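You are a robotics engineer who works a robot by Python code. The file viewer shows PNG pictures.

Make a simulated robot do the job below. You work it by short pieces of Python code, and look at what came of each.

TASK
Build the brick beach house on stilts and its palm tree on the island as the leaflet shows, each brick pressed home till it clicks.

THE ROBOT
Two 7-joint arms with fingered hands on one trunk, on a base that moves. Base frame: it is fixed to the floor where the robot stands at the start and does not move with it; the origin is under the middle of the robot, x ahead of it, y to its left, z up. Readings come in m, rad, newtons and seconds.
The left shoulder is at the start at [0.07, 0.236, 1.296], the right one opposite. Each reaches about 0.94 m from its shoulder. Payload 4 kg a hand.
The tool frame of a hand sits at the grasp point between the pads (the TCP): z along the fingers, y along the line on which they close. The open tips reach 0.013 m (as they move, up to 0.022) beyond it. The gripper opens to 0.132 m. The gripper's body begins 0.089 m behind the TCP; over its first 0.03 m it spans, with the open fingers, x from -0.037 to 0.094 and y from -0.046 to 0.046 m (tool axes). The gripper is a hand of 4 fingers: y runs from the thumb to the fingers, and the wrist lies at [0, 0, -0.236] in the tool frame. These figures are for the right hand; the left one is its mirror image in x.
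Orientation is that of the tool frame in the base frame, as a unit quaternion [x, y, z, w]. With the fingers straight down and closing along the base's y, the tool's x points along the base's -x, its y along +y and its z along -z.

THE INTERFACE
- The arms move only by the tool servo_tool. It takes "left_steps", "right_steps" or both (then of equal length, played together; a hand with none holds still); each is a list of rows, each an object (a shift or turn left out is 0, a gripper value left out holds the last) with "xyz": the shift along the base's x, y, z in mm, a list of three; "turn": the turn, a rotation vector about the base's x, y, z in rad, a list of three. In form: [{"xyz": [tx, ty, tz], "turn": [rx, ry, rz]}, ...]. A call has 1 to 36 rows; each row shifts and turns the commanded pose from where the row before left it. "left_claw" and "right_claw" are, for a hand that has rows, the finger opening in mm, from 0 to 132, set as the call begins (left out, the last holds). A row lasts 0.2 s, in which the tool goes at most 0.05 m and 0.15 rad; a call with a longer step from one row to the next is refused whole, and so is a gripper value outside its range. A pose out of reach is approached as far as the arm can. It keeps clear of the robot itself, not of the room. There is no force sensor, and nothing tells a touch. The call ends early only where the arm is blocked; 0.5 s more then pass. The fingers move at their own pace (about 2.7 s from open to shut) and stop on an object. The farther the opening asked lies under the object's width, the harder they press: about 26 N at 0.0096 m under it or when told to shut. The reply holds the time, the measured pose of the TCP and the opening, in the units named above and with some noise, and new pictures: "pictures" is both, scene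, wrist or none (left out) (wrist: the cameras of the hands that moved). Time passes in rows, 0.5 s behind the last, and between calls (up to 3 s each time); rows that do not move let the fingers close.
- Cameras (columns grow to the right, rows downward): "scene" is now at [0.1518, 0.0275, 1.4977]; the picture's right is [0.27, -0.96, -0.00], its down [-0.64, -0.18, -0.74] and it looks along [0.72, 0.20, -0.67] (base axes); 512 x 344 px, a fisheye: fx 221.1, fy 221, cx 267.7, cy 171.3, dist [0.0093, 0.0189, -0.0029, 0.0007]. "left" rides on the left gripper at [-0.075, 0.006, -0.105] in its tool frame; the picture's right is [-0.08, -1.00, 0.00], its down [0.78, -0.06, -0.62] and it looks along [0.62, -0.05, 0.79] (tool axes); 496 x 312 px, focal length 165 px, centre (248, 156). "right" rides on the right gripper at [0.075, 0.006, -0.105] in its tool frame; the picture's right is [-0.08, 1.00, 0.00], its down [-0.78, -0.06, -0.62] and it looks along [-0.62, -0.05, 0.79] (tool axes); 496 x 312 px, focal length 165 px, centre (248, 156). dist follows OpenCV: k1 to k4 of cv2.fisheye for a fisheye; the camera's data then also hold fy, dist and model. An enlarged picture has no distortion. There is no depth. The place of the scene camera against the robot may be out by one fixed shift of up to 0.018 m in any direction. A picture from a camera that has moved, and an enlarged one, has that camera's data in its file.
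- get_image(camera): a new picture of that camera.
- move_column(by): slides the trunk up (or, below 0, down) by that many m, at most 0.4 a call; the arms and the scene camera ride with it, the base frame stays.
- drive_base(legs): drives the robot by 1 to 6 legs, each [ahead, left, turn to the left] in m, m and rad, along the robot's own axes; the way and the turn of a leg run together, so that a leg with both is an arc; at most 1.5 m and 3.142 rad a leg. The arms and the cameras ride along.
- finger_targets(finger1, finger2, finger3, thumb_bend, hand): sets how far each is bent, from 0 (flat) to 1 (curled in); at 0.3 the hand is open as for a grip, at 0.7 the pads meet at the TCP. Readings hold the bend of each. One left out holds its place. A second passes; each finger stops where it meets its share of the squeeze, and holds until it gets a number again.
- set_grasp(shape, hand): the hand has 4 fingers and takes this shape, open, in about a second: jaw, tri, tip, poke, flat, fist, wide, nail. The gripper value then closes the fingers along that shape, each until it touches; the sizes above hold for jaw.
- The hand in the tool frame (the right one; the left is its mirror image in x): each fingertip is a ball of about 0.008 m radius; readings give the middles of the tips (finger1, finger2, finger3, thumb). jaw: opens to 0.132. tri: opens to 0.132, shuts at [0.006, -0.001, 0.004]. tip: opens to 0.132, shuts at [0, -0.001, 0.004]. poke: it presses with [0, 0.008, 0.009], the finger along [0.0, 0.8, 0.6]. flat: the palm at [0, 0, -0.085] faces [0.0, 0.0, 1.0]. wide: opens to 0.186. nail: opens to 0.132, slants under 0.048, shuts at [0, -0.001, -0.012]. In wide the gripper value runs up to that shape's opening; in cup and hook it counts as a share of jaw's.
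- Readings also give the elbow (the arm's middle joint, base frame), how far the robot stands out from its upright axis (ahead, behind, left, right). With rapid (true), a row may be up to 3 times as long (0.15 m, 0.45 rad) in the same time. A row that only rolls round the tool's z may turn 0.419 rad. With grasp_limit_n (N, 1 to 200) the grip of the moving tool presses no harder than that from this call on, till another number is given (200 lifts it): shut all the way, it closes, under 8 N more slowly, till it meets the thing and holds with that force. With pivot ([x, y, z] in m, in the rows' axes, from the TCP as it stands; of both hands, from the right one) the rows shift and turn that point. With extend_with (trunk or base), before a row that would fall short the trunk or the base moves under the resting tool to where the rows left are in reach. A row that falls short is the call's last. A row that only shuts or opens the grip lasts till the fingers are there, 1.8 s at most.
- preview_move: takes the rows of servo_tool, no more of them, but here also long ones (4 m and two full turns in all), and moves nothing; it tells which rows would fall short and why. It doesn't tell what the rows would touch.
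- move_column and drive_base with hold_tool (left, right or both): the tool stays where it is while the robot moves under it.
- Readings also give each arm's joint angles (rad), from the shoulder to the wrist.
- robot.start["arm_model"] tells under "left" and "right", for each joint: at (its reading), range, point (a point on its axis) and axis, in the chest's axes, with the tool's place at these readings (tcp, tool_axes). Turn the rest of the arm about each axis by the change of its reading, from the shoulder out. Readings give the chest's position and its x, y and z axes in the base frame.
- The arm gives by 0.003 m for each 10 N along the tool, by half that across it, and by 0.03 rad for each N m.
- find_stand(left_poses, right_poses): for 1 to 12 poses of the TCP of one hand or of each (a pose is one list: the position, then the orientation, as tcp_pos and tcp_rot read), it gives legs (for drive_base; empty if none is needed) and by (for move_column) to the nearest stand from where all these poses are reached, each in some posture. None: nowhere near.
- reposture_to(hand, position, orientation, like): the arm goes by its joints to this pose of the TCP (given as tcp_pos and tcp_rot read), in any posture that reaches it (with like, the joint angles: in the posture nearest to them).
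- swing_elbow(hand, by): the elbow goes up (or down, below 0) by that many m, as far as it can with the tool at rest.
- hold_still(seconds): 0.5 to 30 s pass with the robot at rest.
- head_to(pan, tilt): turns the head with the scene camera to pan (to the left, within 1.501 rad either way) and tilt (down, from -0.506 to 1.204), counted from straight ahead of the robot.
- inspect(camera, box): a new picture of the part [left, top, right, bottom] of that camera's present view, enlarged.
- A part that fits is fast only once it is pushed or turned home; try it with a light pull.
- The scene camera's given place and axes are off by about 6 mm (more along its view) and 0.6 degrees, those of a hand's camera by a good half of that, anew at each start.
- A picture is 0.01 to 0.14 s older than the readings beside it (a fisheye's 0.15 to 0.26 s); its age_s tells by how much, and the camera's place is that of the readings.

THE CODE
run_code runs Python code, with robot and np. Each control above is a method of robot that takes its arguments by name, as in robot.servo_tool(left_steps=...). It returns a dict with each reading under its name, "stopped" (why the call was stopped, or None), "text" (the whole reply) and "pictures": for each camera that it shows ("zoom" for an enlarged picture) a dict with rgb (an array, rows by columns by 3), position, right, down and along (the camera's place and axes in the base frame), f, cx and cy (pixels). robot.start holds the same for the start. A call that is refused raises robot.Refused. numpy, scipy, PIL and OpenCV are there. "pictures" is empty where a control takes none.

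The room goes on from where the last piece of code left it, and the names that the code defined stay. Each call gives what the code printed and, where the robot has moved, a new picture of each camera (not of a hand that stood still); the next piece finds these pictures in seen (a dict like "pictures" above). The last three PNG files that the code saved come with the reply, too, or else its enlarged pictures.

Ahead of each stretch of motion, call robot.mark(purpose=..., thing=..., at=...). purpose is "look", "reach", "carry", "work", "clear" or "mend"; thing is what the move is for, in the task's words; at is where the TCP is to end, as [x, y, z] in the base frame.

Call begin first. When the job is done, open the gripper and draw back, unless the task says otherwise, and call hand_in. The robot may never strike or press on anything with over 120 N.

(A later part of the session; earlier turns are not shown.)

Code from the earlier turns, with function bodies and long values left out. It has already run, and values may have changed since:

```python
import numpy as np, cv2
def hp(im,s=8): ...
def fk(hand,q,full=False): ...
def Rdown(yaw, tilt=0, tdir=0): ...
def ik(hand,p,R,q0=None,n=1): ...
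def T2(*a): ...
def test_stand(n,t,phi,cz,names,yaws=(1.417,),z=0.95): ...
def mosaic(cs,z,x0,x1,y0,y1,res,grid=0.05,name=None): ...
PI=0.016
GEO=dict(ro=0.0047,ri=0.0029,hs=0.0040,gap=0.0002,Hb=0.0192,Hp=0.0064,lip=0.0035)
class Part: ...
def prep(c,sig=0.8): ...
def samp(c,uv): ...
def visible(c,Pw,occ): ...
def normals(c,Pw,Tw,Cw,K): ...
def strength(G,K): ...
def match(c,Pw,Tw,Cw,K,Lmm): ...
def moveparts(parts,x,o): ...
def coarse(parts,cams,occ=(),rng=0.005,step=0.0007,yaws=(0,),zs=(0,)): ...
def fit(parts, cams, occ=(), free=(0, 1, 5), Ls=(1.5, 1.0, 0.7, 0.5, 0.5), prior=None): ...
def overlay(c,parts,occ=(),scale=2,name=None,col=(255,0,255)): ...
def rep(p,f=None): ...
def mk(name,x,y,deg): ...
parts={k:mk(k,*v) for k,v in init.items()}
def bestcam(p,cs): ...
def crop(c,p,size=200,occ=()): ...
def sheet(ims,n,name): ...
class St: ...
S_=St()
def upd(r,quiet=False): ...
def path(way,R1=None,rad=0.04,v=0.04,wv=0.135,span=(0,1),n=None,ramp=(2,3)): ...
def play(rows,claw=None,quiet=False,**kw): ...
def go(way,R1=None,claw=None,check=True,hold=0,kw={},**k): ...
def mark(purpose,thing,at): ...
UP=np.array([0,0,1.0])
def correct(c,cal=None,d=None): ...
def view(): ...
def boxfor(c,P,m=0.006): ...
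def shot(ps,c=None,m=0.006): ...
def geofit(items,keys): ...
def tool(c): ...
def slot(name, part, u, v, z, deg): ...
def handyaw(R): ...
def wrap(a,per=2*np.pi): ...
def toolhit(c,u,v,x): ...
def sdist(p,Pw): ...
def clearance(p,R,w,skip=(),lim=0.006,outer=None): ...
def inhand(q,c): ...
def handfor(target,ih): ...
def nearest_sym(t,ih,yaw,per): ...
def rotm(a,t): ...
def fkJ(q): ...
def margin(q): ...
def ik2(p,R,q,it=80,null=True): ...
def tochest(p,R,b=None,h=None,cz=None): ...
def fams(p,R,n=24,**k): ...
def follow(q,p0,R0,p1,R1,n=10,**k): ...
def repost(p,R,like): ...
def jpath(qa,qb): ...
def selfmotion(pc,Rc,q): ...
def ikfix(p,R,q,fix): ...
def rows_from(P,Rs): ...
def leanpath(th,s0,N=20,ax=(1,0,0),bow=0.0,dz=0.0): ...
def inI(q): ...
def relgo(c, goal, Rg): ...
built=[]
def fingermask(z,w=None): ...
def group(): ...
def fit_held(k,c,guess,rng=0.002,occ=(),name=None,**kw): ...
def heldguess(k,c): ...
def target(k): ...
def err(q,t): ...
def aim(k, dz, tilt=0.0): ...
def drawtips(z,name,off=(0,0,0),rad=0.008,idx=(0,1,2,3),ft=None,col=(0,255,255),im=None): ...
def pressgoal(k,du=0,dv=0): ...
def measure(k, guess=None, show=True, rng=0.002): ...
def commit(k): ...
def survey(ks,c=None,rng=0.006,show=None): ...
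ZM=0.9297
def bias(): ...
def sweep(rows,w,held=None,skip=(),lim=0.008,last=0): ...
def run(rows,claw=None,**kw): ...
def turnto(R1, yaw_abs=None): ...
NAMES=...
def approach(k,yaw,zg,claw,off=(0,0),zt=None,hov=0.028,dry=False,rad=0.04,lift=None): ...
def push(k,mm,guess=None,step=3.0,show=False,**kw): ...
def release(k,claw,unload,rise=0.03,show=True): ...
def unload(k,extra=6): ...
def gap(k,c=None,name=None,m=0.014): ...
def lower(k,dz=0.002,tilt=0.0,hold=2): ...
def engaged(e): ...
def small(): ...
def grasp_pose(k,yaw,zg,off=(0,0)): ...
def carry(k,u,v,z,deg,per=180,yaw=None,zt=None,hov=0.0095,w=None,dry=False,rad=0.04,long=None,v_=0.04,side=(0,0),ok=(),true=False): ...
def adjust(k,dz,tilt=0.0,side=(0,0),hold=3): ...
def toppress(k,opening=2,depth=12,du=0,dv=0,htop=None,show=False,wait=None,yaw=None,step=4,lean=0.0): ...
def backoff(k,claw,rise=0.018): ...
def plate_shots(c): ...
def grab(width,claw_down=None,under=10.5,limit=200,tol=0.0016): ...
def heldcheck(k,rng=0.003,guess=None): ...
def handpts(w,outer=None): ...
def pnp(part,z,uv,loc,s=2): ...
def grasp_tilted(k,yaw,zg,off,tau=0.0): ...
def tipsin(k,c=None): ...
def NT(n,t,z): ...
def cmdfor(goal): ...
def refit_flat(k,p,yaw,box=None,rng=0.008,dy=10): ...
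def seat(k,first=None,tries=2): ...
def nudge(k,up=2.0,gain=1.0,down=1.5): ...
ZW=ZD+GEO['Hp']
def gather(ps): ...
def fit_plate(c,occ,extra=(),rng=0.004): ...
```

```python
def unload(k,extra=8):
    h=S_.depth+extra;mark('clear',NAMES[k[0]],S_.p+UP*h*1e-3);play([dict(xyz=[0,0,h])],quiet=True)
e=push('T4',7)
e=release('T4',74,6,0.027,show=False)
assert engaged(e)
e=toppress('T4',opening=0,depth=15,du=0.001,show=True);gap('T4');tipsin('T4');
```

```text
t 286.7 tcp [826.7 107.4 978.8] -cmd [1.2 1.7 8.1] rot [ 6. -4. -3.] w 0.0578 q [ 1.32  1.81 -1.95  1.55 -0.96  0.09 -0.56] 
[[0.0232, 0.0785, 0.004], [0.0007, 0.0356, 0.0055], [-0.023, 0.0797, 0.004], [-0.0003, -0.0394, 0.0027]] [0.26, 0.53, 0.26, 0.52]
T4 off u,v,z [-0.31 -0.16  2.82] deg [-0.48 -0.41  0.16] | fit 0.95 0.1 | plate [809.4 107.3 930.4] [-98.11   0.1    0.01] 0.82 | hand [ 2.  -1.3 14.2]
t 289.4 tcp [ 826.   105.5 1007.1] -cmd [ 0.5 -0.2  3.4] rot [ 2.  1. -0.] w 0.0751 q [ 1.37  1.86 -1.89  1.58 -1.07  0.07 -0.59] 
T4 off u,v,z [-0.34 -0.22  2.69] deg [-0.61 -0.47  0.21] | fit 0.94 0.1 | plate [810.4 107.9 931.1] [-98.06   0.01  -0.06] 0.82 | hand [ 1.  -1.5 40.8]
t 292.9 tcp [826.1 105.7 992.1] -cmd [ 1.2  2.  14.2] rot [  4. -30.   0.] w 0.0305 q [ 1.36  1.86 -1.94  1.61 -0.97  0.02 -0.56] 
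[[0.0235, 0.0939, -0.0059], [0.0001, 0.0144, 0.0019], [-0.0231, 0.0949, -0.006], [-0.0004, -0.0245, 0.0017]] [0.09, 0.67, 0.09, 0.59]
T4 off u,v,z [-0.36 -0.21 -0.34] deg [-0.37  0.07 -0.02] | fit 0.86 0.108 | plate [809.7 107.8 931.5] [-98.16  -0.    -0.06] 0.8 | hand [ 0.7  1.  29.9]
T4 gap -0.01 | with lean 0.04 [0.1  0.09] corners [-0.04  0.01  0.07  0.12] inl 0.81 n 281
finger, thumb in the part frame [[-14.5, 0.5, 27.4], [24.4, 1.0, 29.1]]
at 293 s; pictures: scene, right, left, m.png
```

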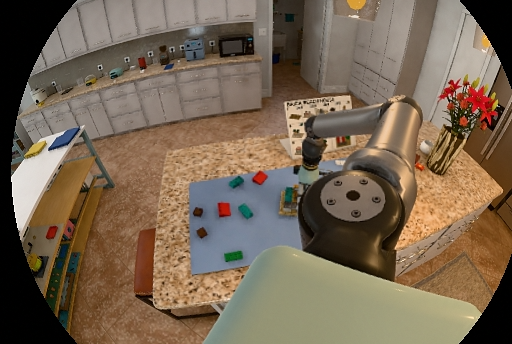

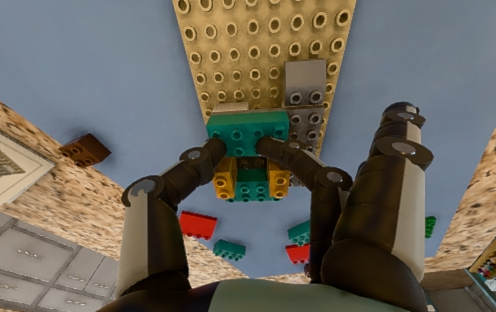

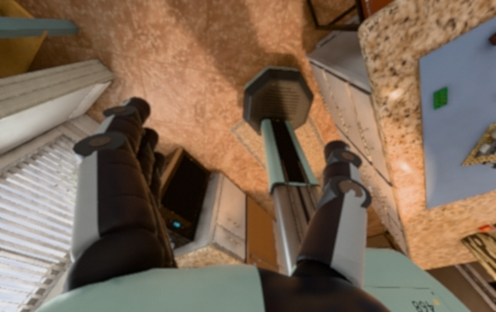

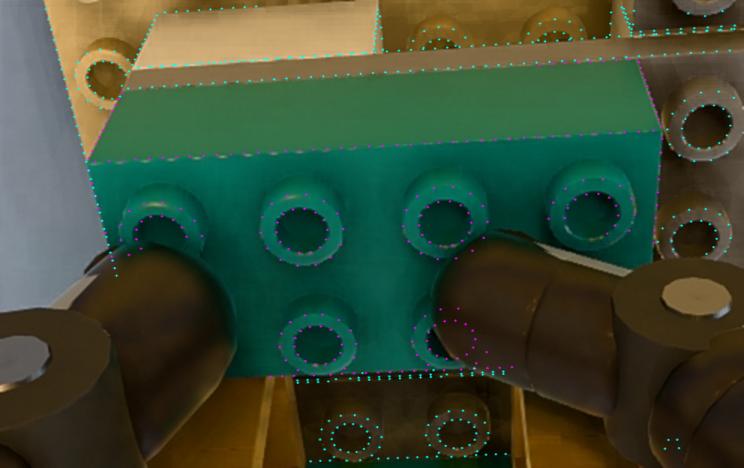

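```python
mark('clear',NAMES['T'],S_.p+UP*0.03);play([dict(xyz=[0,0,0]),dict(xyz=[0,0,30])],claw=22);commit('T4')
measure('T4','seat',show=False);built.remove('T4');measure('T4','seat',show=False);commit('T4')
ZW2=ZW+GEO['Hb']
approach('T2',126,0.018,78,zt=ZM+0.115,hov=0.028,rad=0.03)
grab(63.6,76)
tipsin('T2')
carry('T2',2,5,ZW2,90,per=180,zt=ZM+0.11,hov=0.011,side=(-0.003,0));
```

```text
t 293.8 tcp [ 824.5  105.4 1007.9] -cmd [-0.4  1.7  0. ] rot [ 4. -9. -1.] w 0.0263 q [ 1.39  1.9  -1.89  1.64 -1.06  0.02 -0.57] 
T4 off u,v,z [2.5  1.1  3.84] deg [ 0.77 -4.39 -0.05] | fit 0.45 0.137 | plate [804.9 112.1 933.3] [-98.35  -0.02  -0.16] 0.18 | hand [-2.8  2.  40.7]
T4 off u,v,z [ 2.57 -1.7  -1.48] deg [-0.18 -1.21  0.97] | fit 0.25 0.095 | plate [802.2 109.7 933.3] [-98.85   0.08  -0.12] 0.18 | hand [ 2.1  7.4 43.7]
yaw -233.7 rows 11 at grasp {} way {}
t 297.8 tcp [770.9 346.8 978.1] -cmd [0.8 0.4 2.4] rot [ 4.  3. -5.] w 0.0784 q [ 1.27  1.36 -1.74  1.61 -1.12 -0.06 -0.85] 
T2 [769.95 347.36 929.69] ypr deg [36.13  0.    0.  ] {'n': 403, 'inl': np.float64(0.98), 'rms': 0.109, 'sd': array([0.08, 0.11, 0.23, 2.38])}
fix [ -0.5  -1.1 -29.6] {} {}
T2 [770.28 347.5  930.55] ypr deg [36.19  0.    0.  ] {'n': 391, 'inl': np.float64(0.95), 'rms': 0.116, 'sd': array([0.08, 0.13, 0.2 , 2.58])}
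left [ 0.1 -0.5 -0.7]
t 300.3 tcp [770.1 345.7 947.4] -cmd [0.5 0.5 1.3] rot [ 3.  3. -6.] w 0.0575 q [ 1.22  1.31 -1.76  1.55 -1.05 -0.06 -0.86] 
[[0.024, 0.0928, -0.0042], [0.0, 0.0361, 0.0045], [-0.0224, 0.0932, -0.0051], [-0.0008, -0.0398, 0.003]] [0.1, 0.53, 0.1, 0.52]
held [-0.1 -1.7 16.9] [-90.1  -1.2   0.4] 0.97 0.112
finger, thumb in the part frame [[-37.5, -0.1, 13.2], [38.4, 0.8, 13.1]]
yaw 81.2 rows 14 at seat {'f2/T3': 5.3, 'th/T3': 4.9} way {}
t 303.3 tcp [ 827.7  173.8 1013.1] -cmd [1.1 1.6 2.1] rot [ 4. -1.  6.] w 0.0575 q [ 1.27  1.75 -1.74  1.61 -1.1   0.06 -0.44] 
T2 off u,v,z [-14.93  -4.24  13.9 ] deg [-0.38  0.55 -0.92] | fit 0.96 0.089 | plate [804.3  97.5 930.3] [-97.72  -0.07   0.03] 0.89 | hand [-0.1 -1.6 17.3]
at 303 s; pictures: scene, right, left, l1.png, g.png, m.png
```

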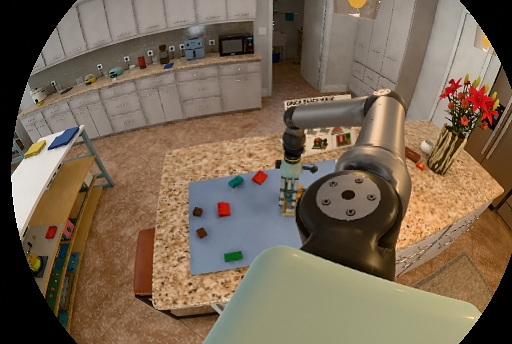

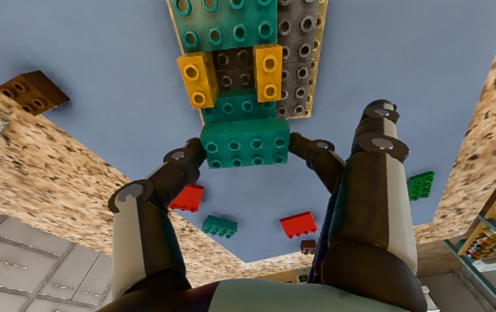

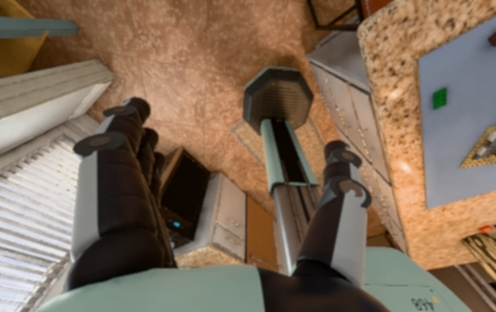

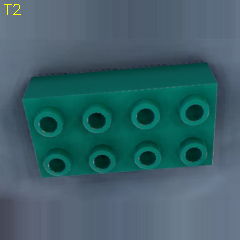

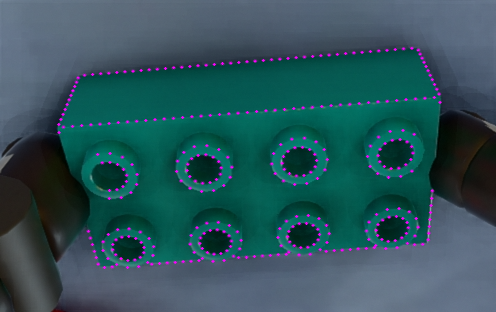

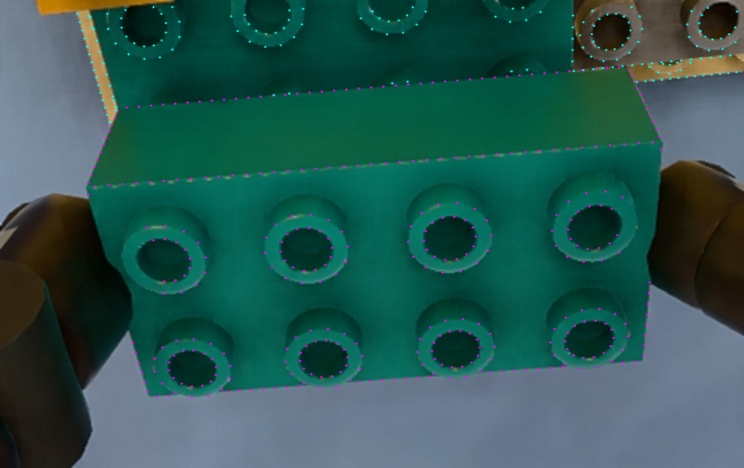

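```python
for k_ in ('T4','T3','Y1','Y2'): gap(k_)
e=seat('T2',(0.0078,0.0,(-0.001,0)))
```

```text
T4 gap 0.12 | with lean 0.09 [-0.25 -0.24] corners [ 0.29  0.16  0.01 -0.12] inl 0.92 n 231
T3 gap 0.05 | with lean -0.07 [ 0.08 -0.1 ] corners [-0.09 -0.15  0.   -0.06] inl 0.5 n 325
Y1 gap -1.78 | with lean -0.42 [0.52 0.08] corners [-0.47 -0.32 -0.51 -0.37] inl 0.99 n 168
Y2 gap 0.02 | with lean 0.23 [-0.04  0.11] corners [0.26 0.25 0.2  0.19] inl 0.95 n 186
t 305.0 tcp [ 829.   157.6 1006.1] -cmd [ 0.1 -0.2  1.2] rot [ 4. -1. -5.] w 0.0575 q [ 1.25  1.76 -1.76  1.59 -1.07  0.08 -0.48] 
T2 off u,v,z [0.02 0.16 7.84] deg [-0.44  0.29 -0.37] | fit 0.95 0.076 | plate [806.   97.5 930.9] [-97.57  -0.15   0.08] 0.88 | hand [ 0.  -1.6 17.2]
t 306.5 tcp [ 829.6  158.2 1001.1] -cmd [0.8 0.3 2.3] rot [ 3.  0. -3.] w 0.0575 q [ 1.24  1.76 -1.77  1.59 -1.05  0.08 -0.48] 
T2 off u,v,z [-0.11 -0.01  3.26] deg [-0.24  0.95 -0.04] | fit 0.96 0.079 | plate [806.3  97.5 929.7] [-97.6   -0.16   0.  ] 0.89 | hand [-0.1 -1.7 16.8]
at 307 s; pictures: scene, right, m.png
```

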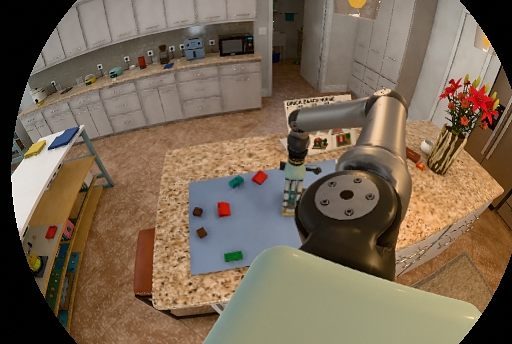

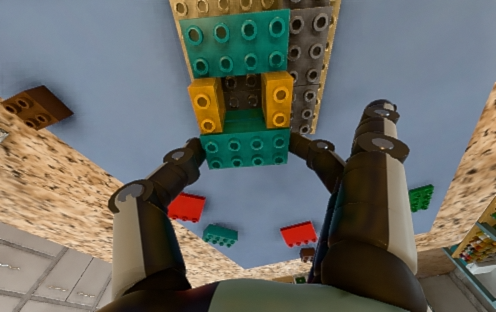

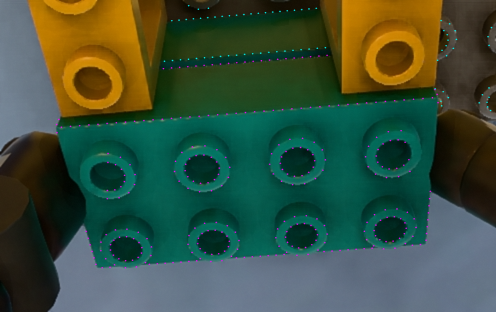

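```python
import inspect as _ins
mark('work',NAMES['T'],S_.p-UP*0.004)
e=push('T2',12,show=True)
```

```text
t 307.6 tcp [829.  159.7 995. ] -cmd [0.2 1.8 8.2] rot [ 4. -4. -4.] w 0.0576 q [ 1.23  1.74 -1.78  1.57 -1.02  0.08 -0.48] 
[[0.0229, 0.0868, -0.0003], [0.0004, 0.0361, 0.0042], [-0.0228, 0.0869, -0.0003], [0.0006, -0.0386, 0.0028]] [0.16, 0.53, 0.16, 0.52]
T2 off u,v,z [ 1.43 -1.44 -2.81] deg [ 0.88  1.75 -0.61] | fit 0.2 0.137 | plate [805.6  97.7 930.1] [-97.61  -0.12   0.03] 0.88 | hand [ 1.9 -0.4 15.5]
at 308 s; pictures: scene, right, m.png
```

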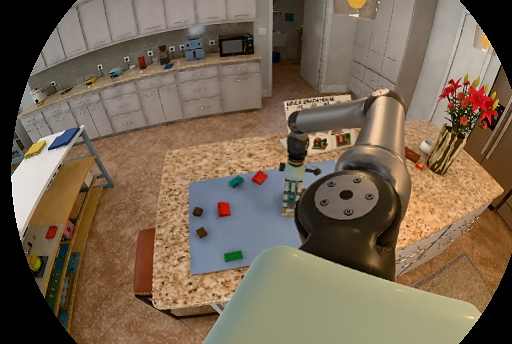

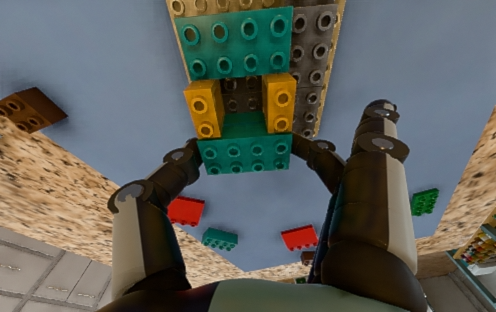

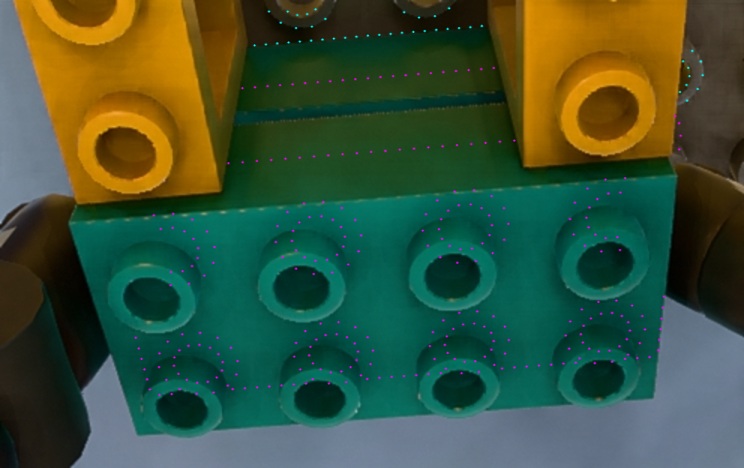

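```python
t=target('T2');parts['T2'].p=t.p+UP*0.003;parts['T2'].R=t.R
e=measure('T2','on',show=False)
if np.abs(e[0][:2]).max()<0.6:
    e=release('T2',74,7,0.027)
```

```text
T2 off u,v,z [-0.09 -0.02  2.78] deg [-0.08  0.1  -0.05] | fit 0.94 0.076 | plate [805.6  97.6 930.1] [-97.61  -0.12   0.03] 0.88 | hand [ 0.3 -1.7  9.8]
t 310.8 tcp [ 829.   157.8 1022. ] -cmd [ 0.2 -0.1  1.2] rot [ 7. -2. -4.] w 0.0738 q [ 1.33  1.78 -1.77  1.61 -1.14  0.06 -0.5 ] 
T2 off u,v,z [-0.17 -0.05  2.54] deg [-0.18  0.15 -0.03] | fit 0.97 0.079 | plate [806.4  96.8 930.1] [-97.62  -0.04   0.08] 0.88 | hand [ 0.1 -2.3 38.4]
at 311 s; pictures: scene, right, m.png
```

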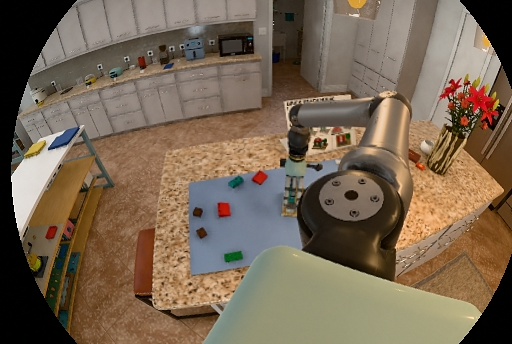

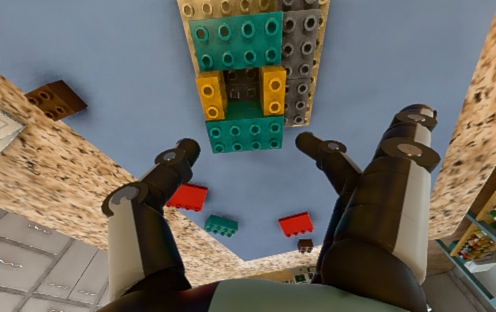

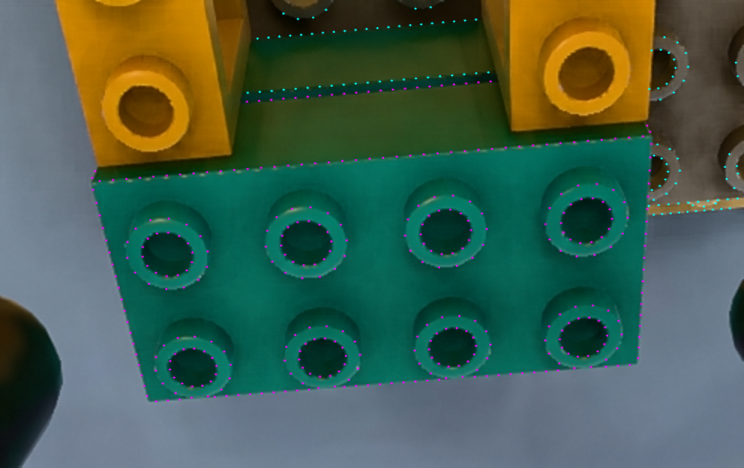

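```python
import linecache
ks=[k for k in linecache.cache if not k.endswith('.py')]
print(len(ks),ks[-3:])
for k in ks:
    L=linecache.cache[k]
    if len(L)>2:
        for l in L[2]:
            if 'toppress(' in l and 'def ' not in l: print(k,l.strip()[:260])
```

```text
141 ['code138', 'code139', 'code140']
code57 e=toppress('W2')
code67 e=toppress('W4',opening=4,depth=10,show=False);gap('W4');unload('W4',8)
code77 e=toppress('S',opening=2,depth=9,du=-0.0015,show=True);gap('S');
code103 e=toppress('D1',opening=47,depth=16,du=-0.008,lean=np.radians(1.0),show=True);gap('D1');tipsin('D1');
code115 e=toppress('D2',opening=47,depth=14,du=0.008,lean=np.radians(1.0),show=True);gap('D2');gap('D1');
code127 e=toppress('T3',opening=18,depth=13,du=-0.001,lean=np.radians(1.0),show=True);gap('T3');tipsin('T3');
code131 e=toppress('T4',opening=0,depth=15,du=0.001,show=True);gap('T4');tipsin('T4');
at 311 s; pictures: none, as the robot has not moved
```

```python
e=toppress('T2',opening=16,depth=14,du=0.0,lean=np.radians(0.5),show=True);gap('T2');tipsin('T2');
```

```text
t 313.9 tcp [ 830.3  159.5 1012.1] -cmd [ 1.2  1.6 13.5] rot [  4. -13.  -4.] w 0.0135 q [ 1.3   1.76 -1.79  1.6  -1.09  0.04 -0.48] 
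[[0.0229, 0.1026, -0.0137], [-0.0004, 0.0059, 0.0009], [-0.0233, 0.0991, -0.0091], [-0.0003, -0.0125, 0.0013]] [0.0, 0.72, 0.03, 0.66]
T2 off u,v,z [ 0.07 -0.16 -0.36] deg [-0.23 -0.4   0.08] | fit 0.95 0.091 | plate [805.1  97.5 929.6] [-97.55  -0.14   0.03] 0.87 | hand [ 1.1  0.5 30.5]
T2 gap -0.14 | with lean -0.40 [ 0.02 -0.3 ] corners [-0.33 -0.49 -0.3  -0.47] inl 0.92 n 181
finger, thumb in the part frame [[-5.5, 1.2, 29.6], [12.9, 1.1, 29.3]]
at 314 s; pictures: scene, right, left, m.png
```

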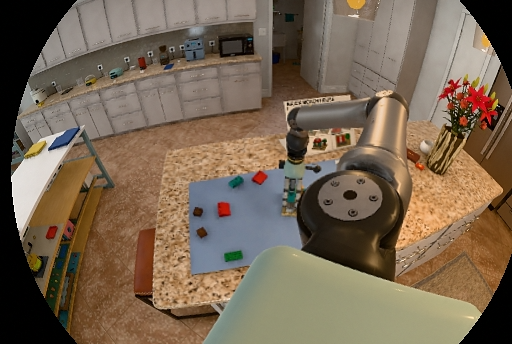

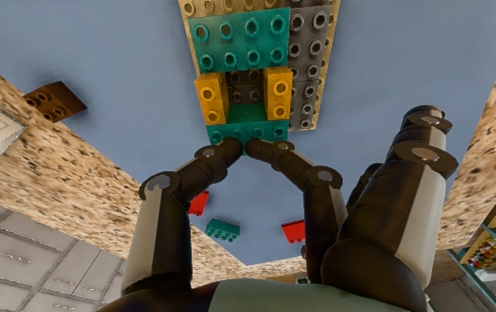

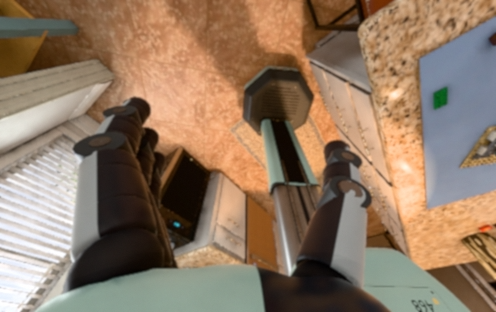

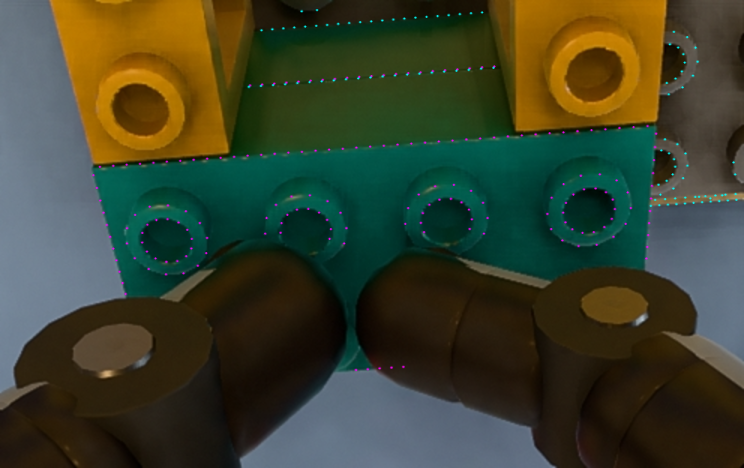

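```python
def unload(k,extra=8,claw=None):
    h=S_.depth+extra;mark('clear',NAMES[k[0]],S_.p+UP*h*1e-3);play([dict(xyz=[0,0,h])],claw=claw,quiet=True)
unload('T2',10,claw=2)
e=measure('T2','seat',show=False);gap('T2');commit('T2')
print(parts['T1'].p,np.degrees(parts['T1'].yaw))
approach('T1',47,0.018,78,zt=ZM+0.115,dry=True)
```

```text
T2 off u,v,z [-0.23 -0.15 -0.36] deg [-0.15  0.25  0.09] | fit 1.0 0.085 | plate [805.1  97.7 930.3] [-97.49  -0.08   0.05] 0.87 | hand [ 0.1 -2.1 40.8]
T2 gap -0.12 | with lean -0.53 [ 0.07 -0.45] corners [-0.44 -0.7  -0.36 -0.62] inl 0.94 n 207
[0.9342 0.399  0.9291] -43.2276577656976
yaw 46.8 rows 11 at grasp {} way {}
every row is in reach
at 315 s; pictures: scene, right, left, 945_zoom.png, 947_zoom.png, 948_zoom.png
```

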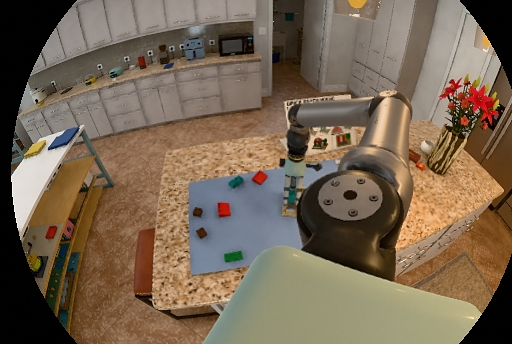

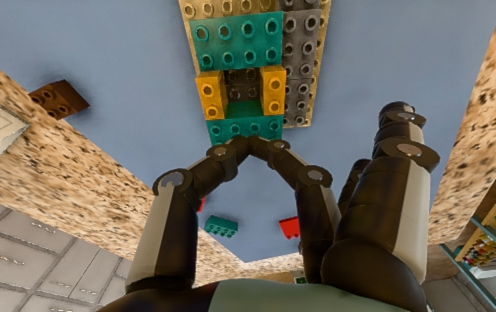

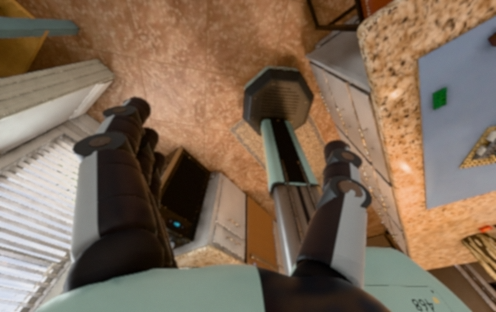

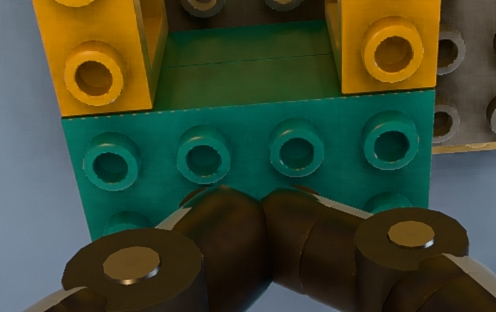

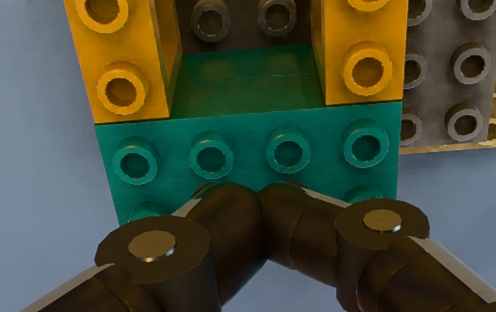

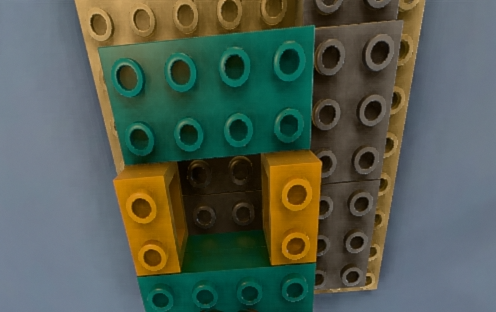

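```python
approach('T1',47,0.018,78,zt=ZM+0.10)
print(parts['T1'].p,np.degrees(parts['T1'].yaw))
```

```text
yaw 46.8 rows 11 at grasp {} way {}
t 318.2 tcp [936.8 401.4 975.9] -cmd [2.9 2.2 0.2] rot [ 2. -4. -2.] w 0.0772 q [ 1.3   0.8  -1.94  0.35 -1.16  0.46 -0.02] 
T1 [934.03 401.48 928.45] ypr deg [-43.17   0.     0.  ] {'n': 407, 'inl': np.float64(0.99), 'rms': 0.105, 'sd': array([0.1 , 0.09, 0.23, 2.41])}
[0.934  0.4015 0.9284] -43.16989707931059
at 318 s; pictures: scene, right, l1.png
```

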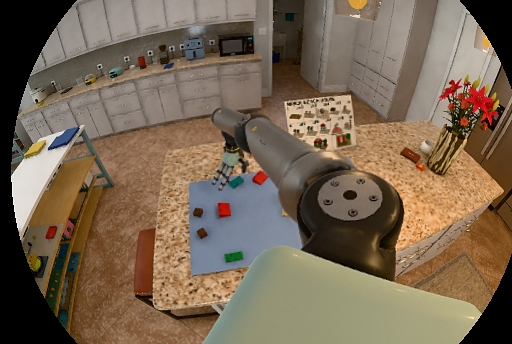

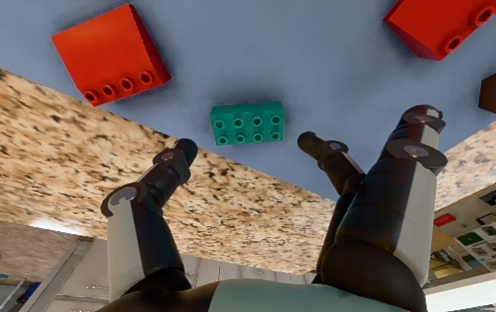

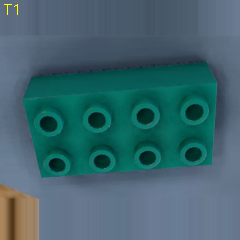

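```python
survey(['R1','R2'],c=S_.c,show='l2.png')
grab(63.8)
carry('T1',6,5,ZW2,90,zt=ZM+0.115,side=(0.003,0),dry=True)
```

```text
R1 [963.24 292.   928.54] ypr deg [-122.09    0.      0.  ] {'n': 335, 'inl': np.float64(0.83), 'rms': 0.133, 'sd': array([0.13, 0.11, 0.21, 2.17])}
R2 [777.75 436.81 929.33] ypr deg [-76.82   0.     0.  ] {'n': 172, 'inl': np.float64(0.74), 'rms': 0.119, 'sd': array([0.26, 0.32, 0.4 , 3.22])}
fix [ -2.5  -0.1 -30.4] {} {}
T1 [935.79 402.45 929.81] ypr deg [-43.24   0.     0.  ] {'n': 391, 'inl': np.float64(0.96), 'rms': 0.116, 'sd': array([0.11, 0.1 , 0.19, 2.77])}
left [-0.2 -0.5 -2.4]
t 321.3 tcp [934.1 402.2 944.5] -cmd [ 2.7  3.1 -0.9] rot [ 3.  2. -1.] w 0.0577 q [ 1.24  0.73 -2.16  0.28 -0.99  0.69  0.13] 
[[0.0226, 0.087, -0.0007], [0.0001, 0.0353, 0.0047], [-0.0224, 0.0891, -0.0013], [-0.0003, -0.0386, 0.0032]] [0.17, 0.53, 0.15, 0.52]
held [-0.4 -1.7 14.9] [-90.1  -1.7   0.2] 0.96 0.111
yaw 82.6 rows 17 at seat {'f2/T4': 3.7, 'th/T4': 3.2} way {}
every row is in reach
at 321 s; pictures: scene, right, l2.png, g.png
```

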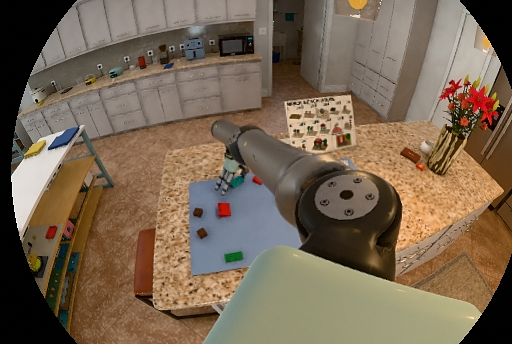

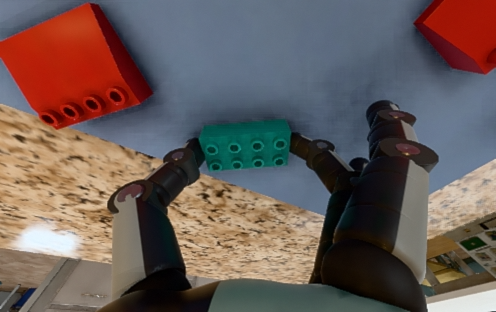

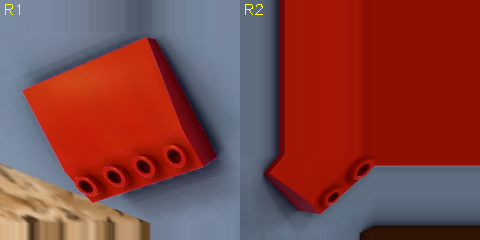

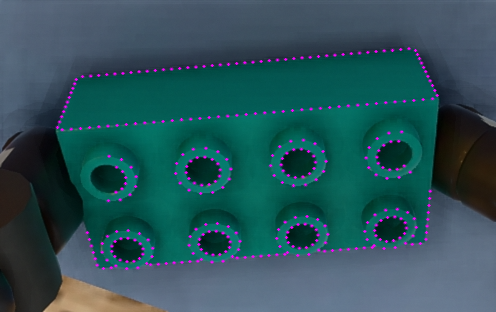

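```python
e=carry('T1',6,5,ZW2,90,zt=ZM+0.112,side=(0.003,0))
```

```text
yaw 82.6 rows 17 at seat {'f2/T4': 3.7, 'th/T4': 3.2} way {}
t 325.4 tcp [ 818.8   91.6 1007.9] -cmd [0.1 0.2 3.4] rot [ 4. -1. -5.] w 0.0581 q [ 1.46  1.91 -1.94  1.6  -1.11  0.04 -0.63] 
T1 off u,v,z [ 2.93 -0.57 10.92] deg [-0.06  0.43 -0.06] | fit 0.96 0.103 | plate [805.5  96.8 930.2] [-97.52  -0.07   0.03] 0.79 | hand [-0.3 -1.9 15. ]
at 325 s; pictures: scene, right, m.png
```

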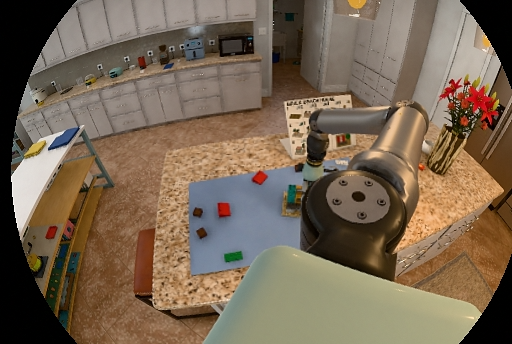

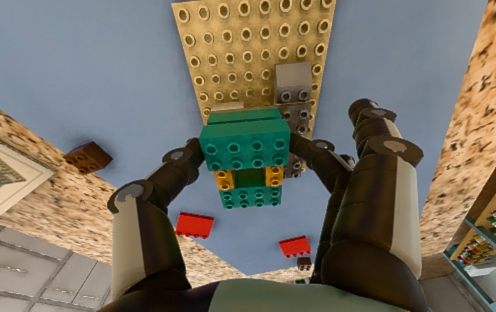

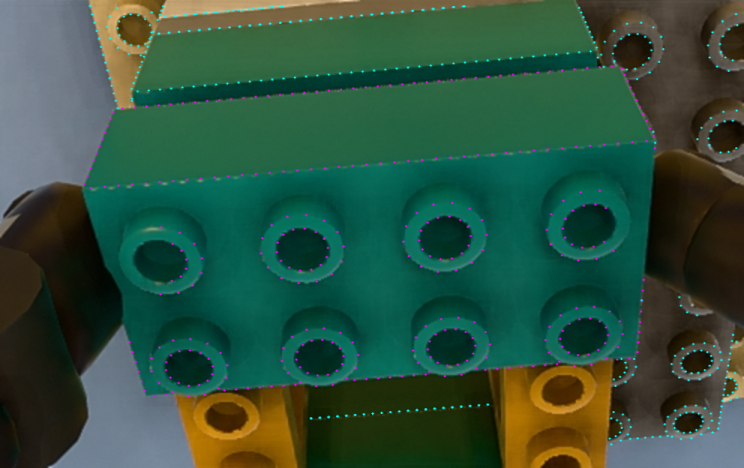

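```python
e=seat('T1',(0.0075,0,(0.0006,0)))
```

```text
t 326.5 tcp [ 820.2   94.9 1003.7] -cmd [0.6 1.3 2.6] rot [ 4. -1. -6.] w 0.0581 q [ 1.45  1.9  -1.95  1.59 -1.1   0.05 -0.63] 
T1 off u,v,z [0.37 0.28 7.58] deg [-0.07  0.46 -0.03] | fit 0.95 0.094 | plate [805.5  97.2 930.5] [-97.51  -0.11   0.02] 0.78 | hand [-0.3 -1.9 15. ]
t 328.0 tcp [ 820.9   94.7 1000.2] -cmd [1.6 0.7 4.9] rot [ 5.  1. -1.] w 0.0581 q [ 1.45  1.89 -1.96  1.58 -1.07  0.05 -0.63] 
T1 off u,v,z [-0.26 -0.14  3.18] deg [-0.15  0.66  0.18] | fit 0.95 0.097 | plate [805.7  97.3 930.2] [-97.37  -0.08   0.06] 0.77 | hand [-0.4 -1.9 14.4]
at 328 s; pictures: scene, right, m.png
```

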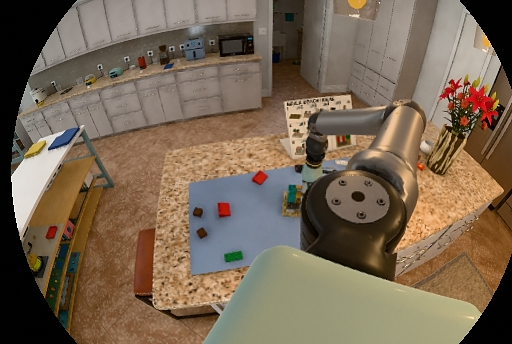

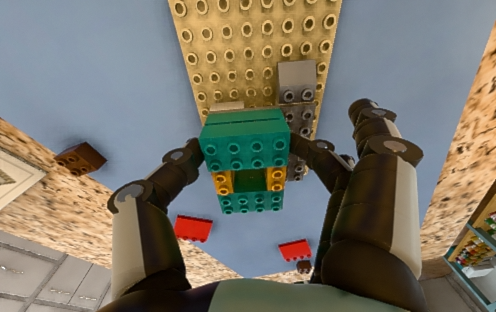

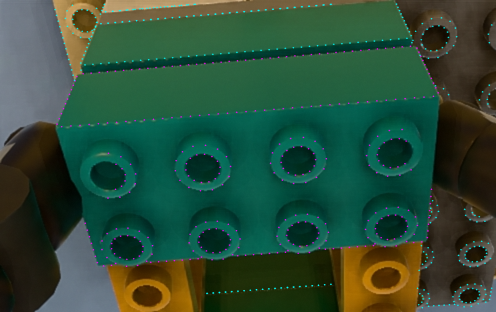

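```python
e=push('T1',7,guess='on')
if np.abs(e[0][:2]).max()<0.6 and e[0][2]<3.6:
    e=release('T1',74,6,0.024)
```

```text
t 328.9 tcp [820.9  93.9 996.7] -cmd [ 1.6 -0.1  8.4] rot [ 6. -6. -1.] w 0.0581 q [ 1.44  1.88 -1.98  1.58 -1.05  0.06 -0.63] 
[[0.0226, 0.0785, 0.004], [0.001, 0.0361, 0.004], [-0.0234, 0.078, 0.0023], [-0.0003, -0.0386, 0.0032]] [0.26, 0.53, 0.26, 0.51]
T1 off u,v,z [-0.32 -0.12  2.69] deg [-0.27  1.16  0.19] | fit 0.96 0.092 | plate [806.2  97.8 930.9] [-97.42  -0.05   0.07] 0.79 | hand [-0.4 -1.6 12.1]
t 331.6 tcp [ 820.    94.6 1020. ] -cmd [0.7 0.6 1.7] rot [ 4. -3. -1.] w 0.0738 q [ 1.48  1.92 -1.92  1.61 -1.16  0.04 -0.64] 
T1 off u,v,z [-0.32 -0.12  2.59] deg [-0.41  1.14  0.17] | fit 0.96 0.09 | plate [805.5  96.2 931.2] [-97.37  -0.12   0.09] 0.77 | hand [-0.6 -2.2 35.8]
at 332 s; pictures: scene, right, m.png
```

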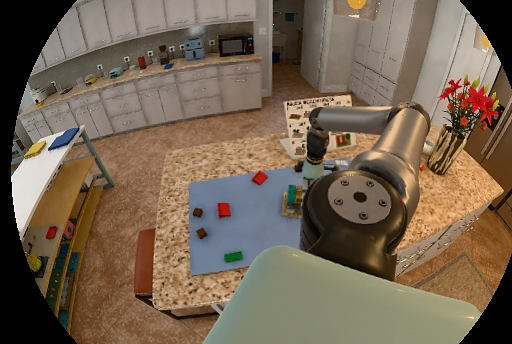

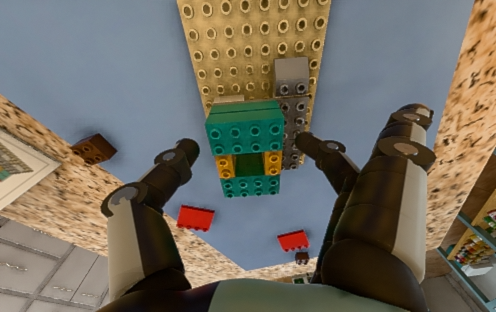

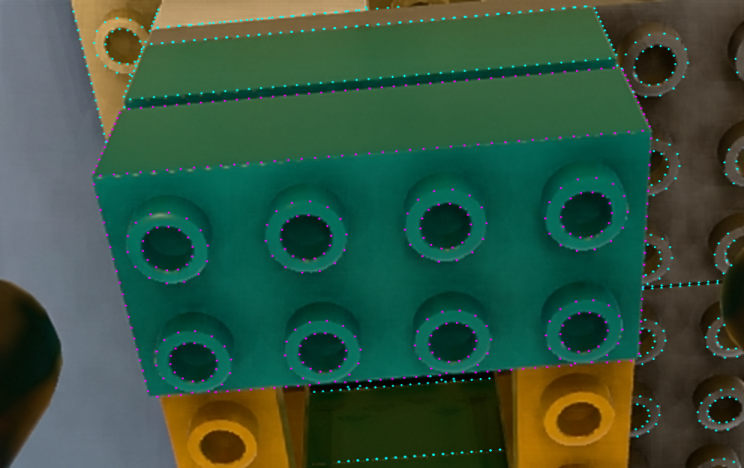

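```python
e=toppress('T1',opening=2,depth=14,du=-0.0005,lean=np.radians(0.3),wait=6,show=True);gap('T1');tipsin('T1');
```

```text
t 334.9 tcp [ 823.8   96.  1014.7] -cmd [ 4.   1.2 16.1] rot [  4. -21.  -2.] w 0.0367 q [ 1.48  1.92 -1.94  1.61 -1.1   0.01 -0.63] 
[[0.0226, 0.0987, -0.009], [-0.0005, 0.03, 0.0052], [-0.0229, 0.0994, -0.0085], [0.0001, -0.023, 0.0049]] [0.04, 0.57, 0.04, 0.62]
T1 off u,v,z [-0.31 -0.18 -0.3 ] deg [-0.37  0.35  0.09] | fit 0.89 0.101 | plate [805.7  96.7 930.8] [-97.38  -0.03   0.04] 0.77 | hand [ 0.7  2.1 32.2]
T1 gap -0.12 | with lean -0.02 [-0.02  0.18] corners [-0.06  0.04 -0.09  0.02] inl 0.79 n 307
finger, thumb in the part frame [[-28.3, 1.3, 26.5], [24.6, 0.6, 27.7]]
at 335 s; pictures: scene, right, left, m.png
```

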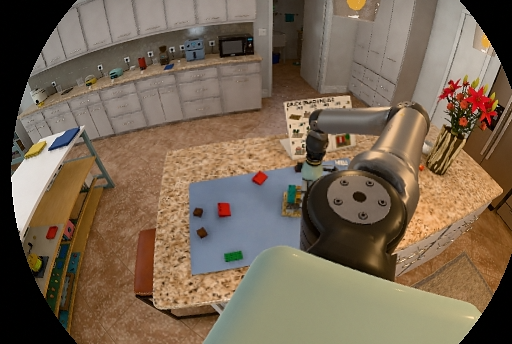

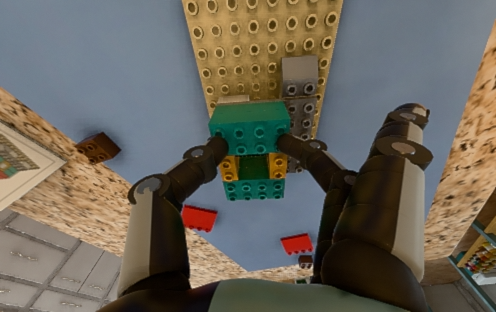

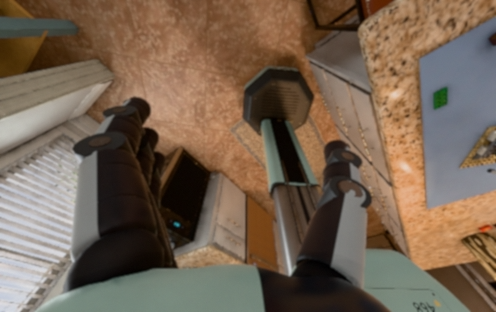

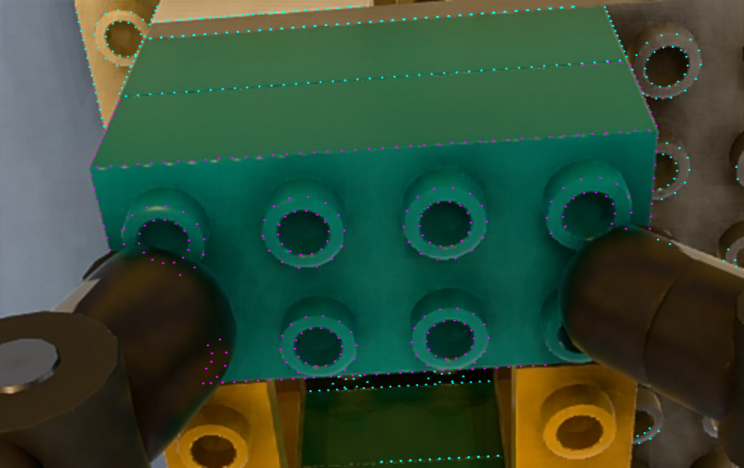

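```python
mark('clear',NAMES['T'],S_.p+UP*0.026)
play([dict(xyz=[0,0,4]),dict(xyz=[0,0,4]),dict(xyz=[0,0,6]),dict(xyz=[0,0,12])],claw=42,quiet=True)
e=measure('T1','seat',show=True);gap('T1');commit('T1')
for k in ['Y1','Y2','T2']: gap(k,c=S_.c)
q=parts['R2'];print(q.nx,q.ny,q.H,q.__dict__.keys())
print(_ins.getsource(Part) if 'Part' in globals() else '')
```

```text
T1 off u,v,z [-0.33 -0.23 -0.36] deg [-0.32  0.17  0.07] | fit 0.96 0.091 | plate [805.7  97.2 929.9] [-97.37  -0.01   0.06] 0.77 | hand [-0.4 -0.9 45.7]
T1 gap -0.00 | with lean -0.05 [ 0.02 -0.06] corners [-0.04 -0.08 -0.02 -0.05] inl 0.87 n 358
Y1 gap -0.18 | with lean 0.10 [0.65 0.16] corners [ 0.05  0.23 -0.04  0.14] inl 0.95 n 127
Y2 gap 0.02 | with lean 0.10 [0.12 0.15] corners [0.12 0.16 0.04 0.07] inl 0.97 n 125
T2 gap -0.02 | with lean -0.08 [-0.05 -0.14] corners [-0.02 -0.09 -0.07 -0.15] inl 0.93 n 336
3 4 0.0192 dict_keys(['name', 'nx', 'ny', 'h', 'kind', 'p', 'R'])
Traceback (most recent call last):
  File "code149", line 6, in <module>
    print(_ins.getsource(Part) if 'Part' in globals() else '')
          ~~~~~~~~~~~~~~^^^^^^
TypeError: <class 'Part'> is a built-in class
at 336 s; pictures: scene, right, m.png
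```

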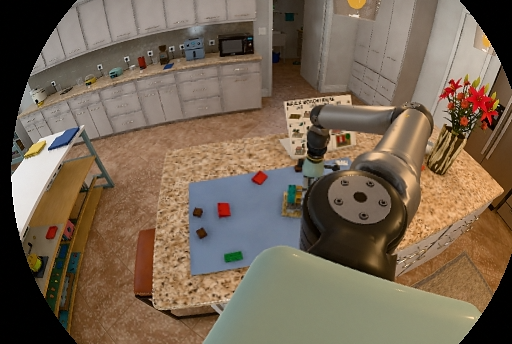

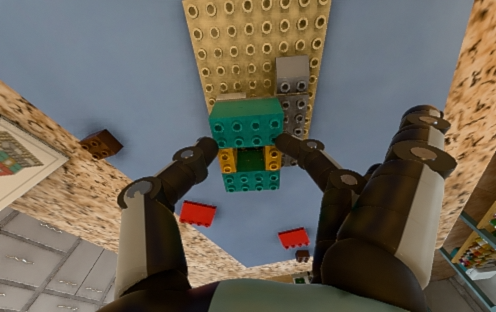

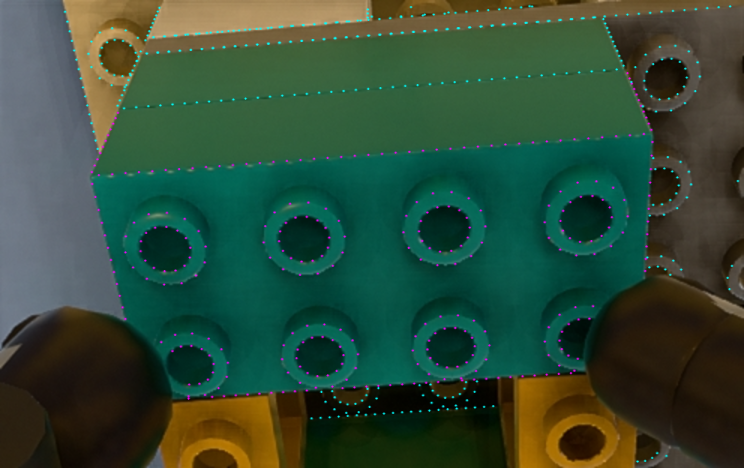

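```python
print(NAMES)
approach('R2',103,0.0165,78,off=(-0.004,0),zt=ZM+0.103,dry=True)
```

```text
{'W': 'white stilt brick', 'S': 'grey step slope', 'D': 'grey deck plate', 'Y': 'yellow window', 'T': 'teal wall brick', 'R': 'red roof slope', 'P': 'white ridge plate', 'B': 'brown trunk brick', 'G': 'green palm leaf plate'}
yaw -256.8 rows 13 at grasp {} way {}
every row is in reach
at 336 s; pictures: scene
```

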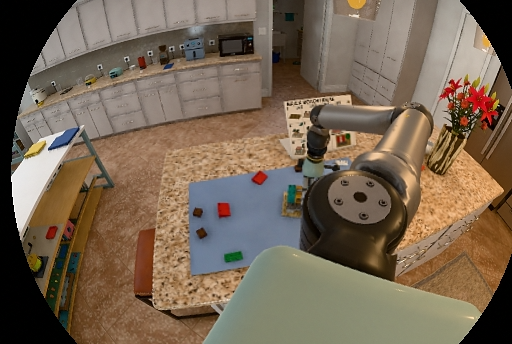

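```python
approach('R2',103,0.0165,78,off=(-0.004,0),zt=ZM+0.103,hov=0.032)
```

```text
yaw -256.8 rows 13 at grasp {} way {}
t 339.4 tcp [777.9 441.8 978.2] -cmd [2.9 1.3 1.7] rot [ 5.  5. -5.] w 0.0781 q [ 1.42  1.1  -1.88  1.38 -1.12  0.04 -0.39] 
R2 [778.1  437.84 930.42] ypr deg [-77.07   0.     0.  ] {'n': 336, 'inl': np.float64(0.85), 'rms': 0.114, 'sd': array([0.06, 0.12, 0.21, 2.68])}
at 339 s; pictures: scene, right, l1.png
```

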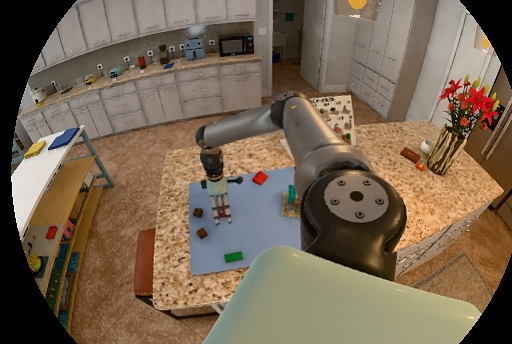

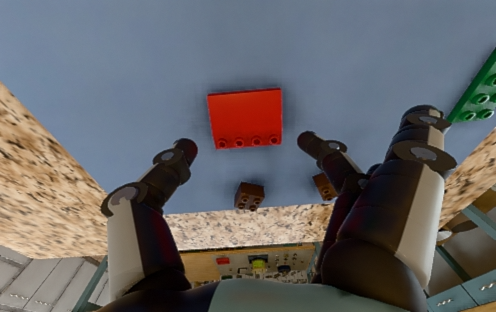

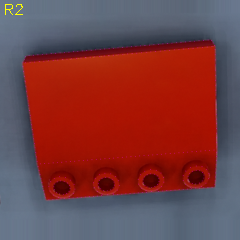

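```python
grab(63.8);tipsin('R2')
ZR=ZW2+0.0192
carry('R2',5.5,5,ZR,0,per=360,zt=ZM+0.115,dry=True)
```

```text
fix [ -0.3  -1.7 -31.4] {} {}
R2 [779.33 436.81 930.15] ypr deg [-77.   0.   0.] {'n': 325, 'inl': np.float64(0.69), 'rms': 0.112, 'sd': array([0.07, 0.12, 0.18, 2.93])}
left [-1.6 -1.7 -0.4]
t 342.1 tcp [776.4 439.  947. ] -cmd [1.7 0.2 2. ] rot [10.  1. -5.] w 0.0574 q [ 1.35  1.07 -1.89  1.34 -1.05  0.03 -0.39] 
[[0.0232, 0.0908, -0.0032], [0.0002, 0.0371, 0.0052], [-0.0225, 0.0912, -0.0025], [0.0002, -0.0379, 0.0027]] [0.13, 0.53, 0.12, 0.52]
held [ 2.2 -1.  15.6] [179.9  -0.1   0.6] 0.79 0.14
finger, thumb in the part frame [[-2.0, -38.0, 10.8], [-2.0, 37.1, 12.5]]
yaw 82.7 rows 18 at seat {'f2/Y2': 5.0, 'f2/T1': 2.6, 'th/Y1': 5.5, 'th/T1': 3.1} way {}
every row is in reach
at 342 s; pictures: scene, right, g.png
```

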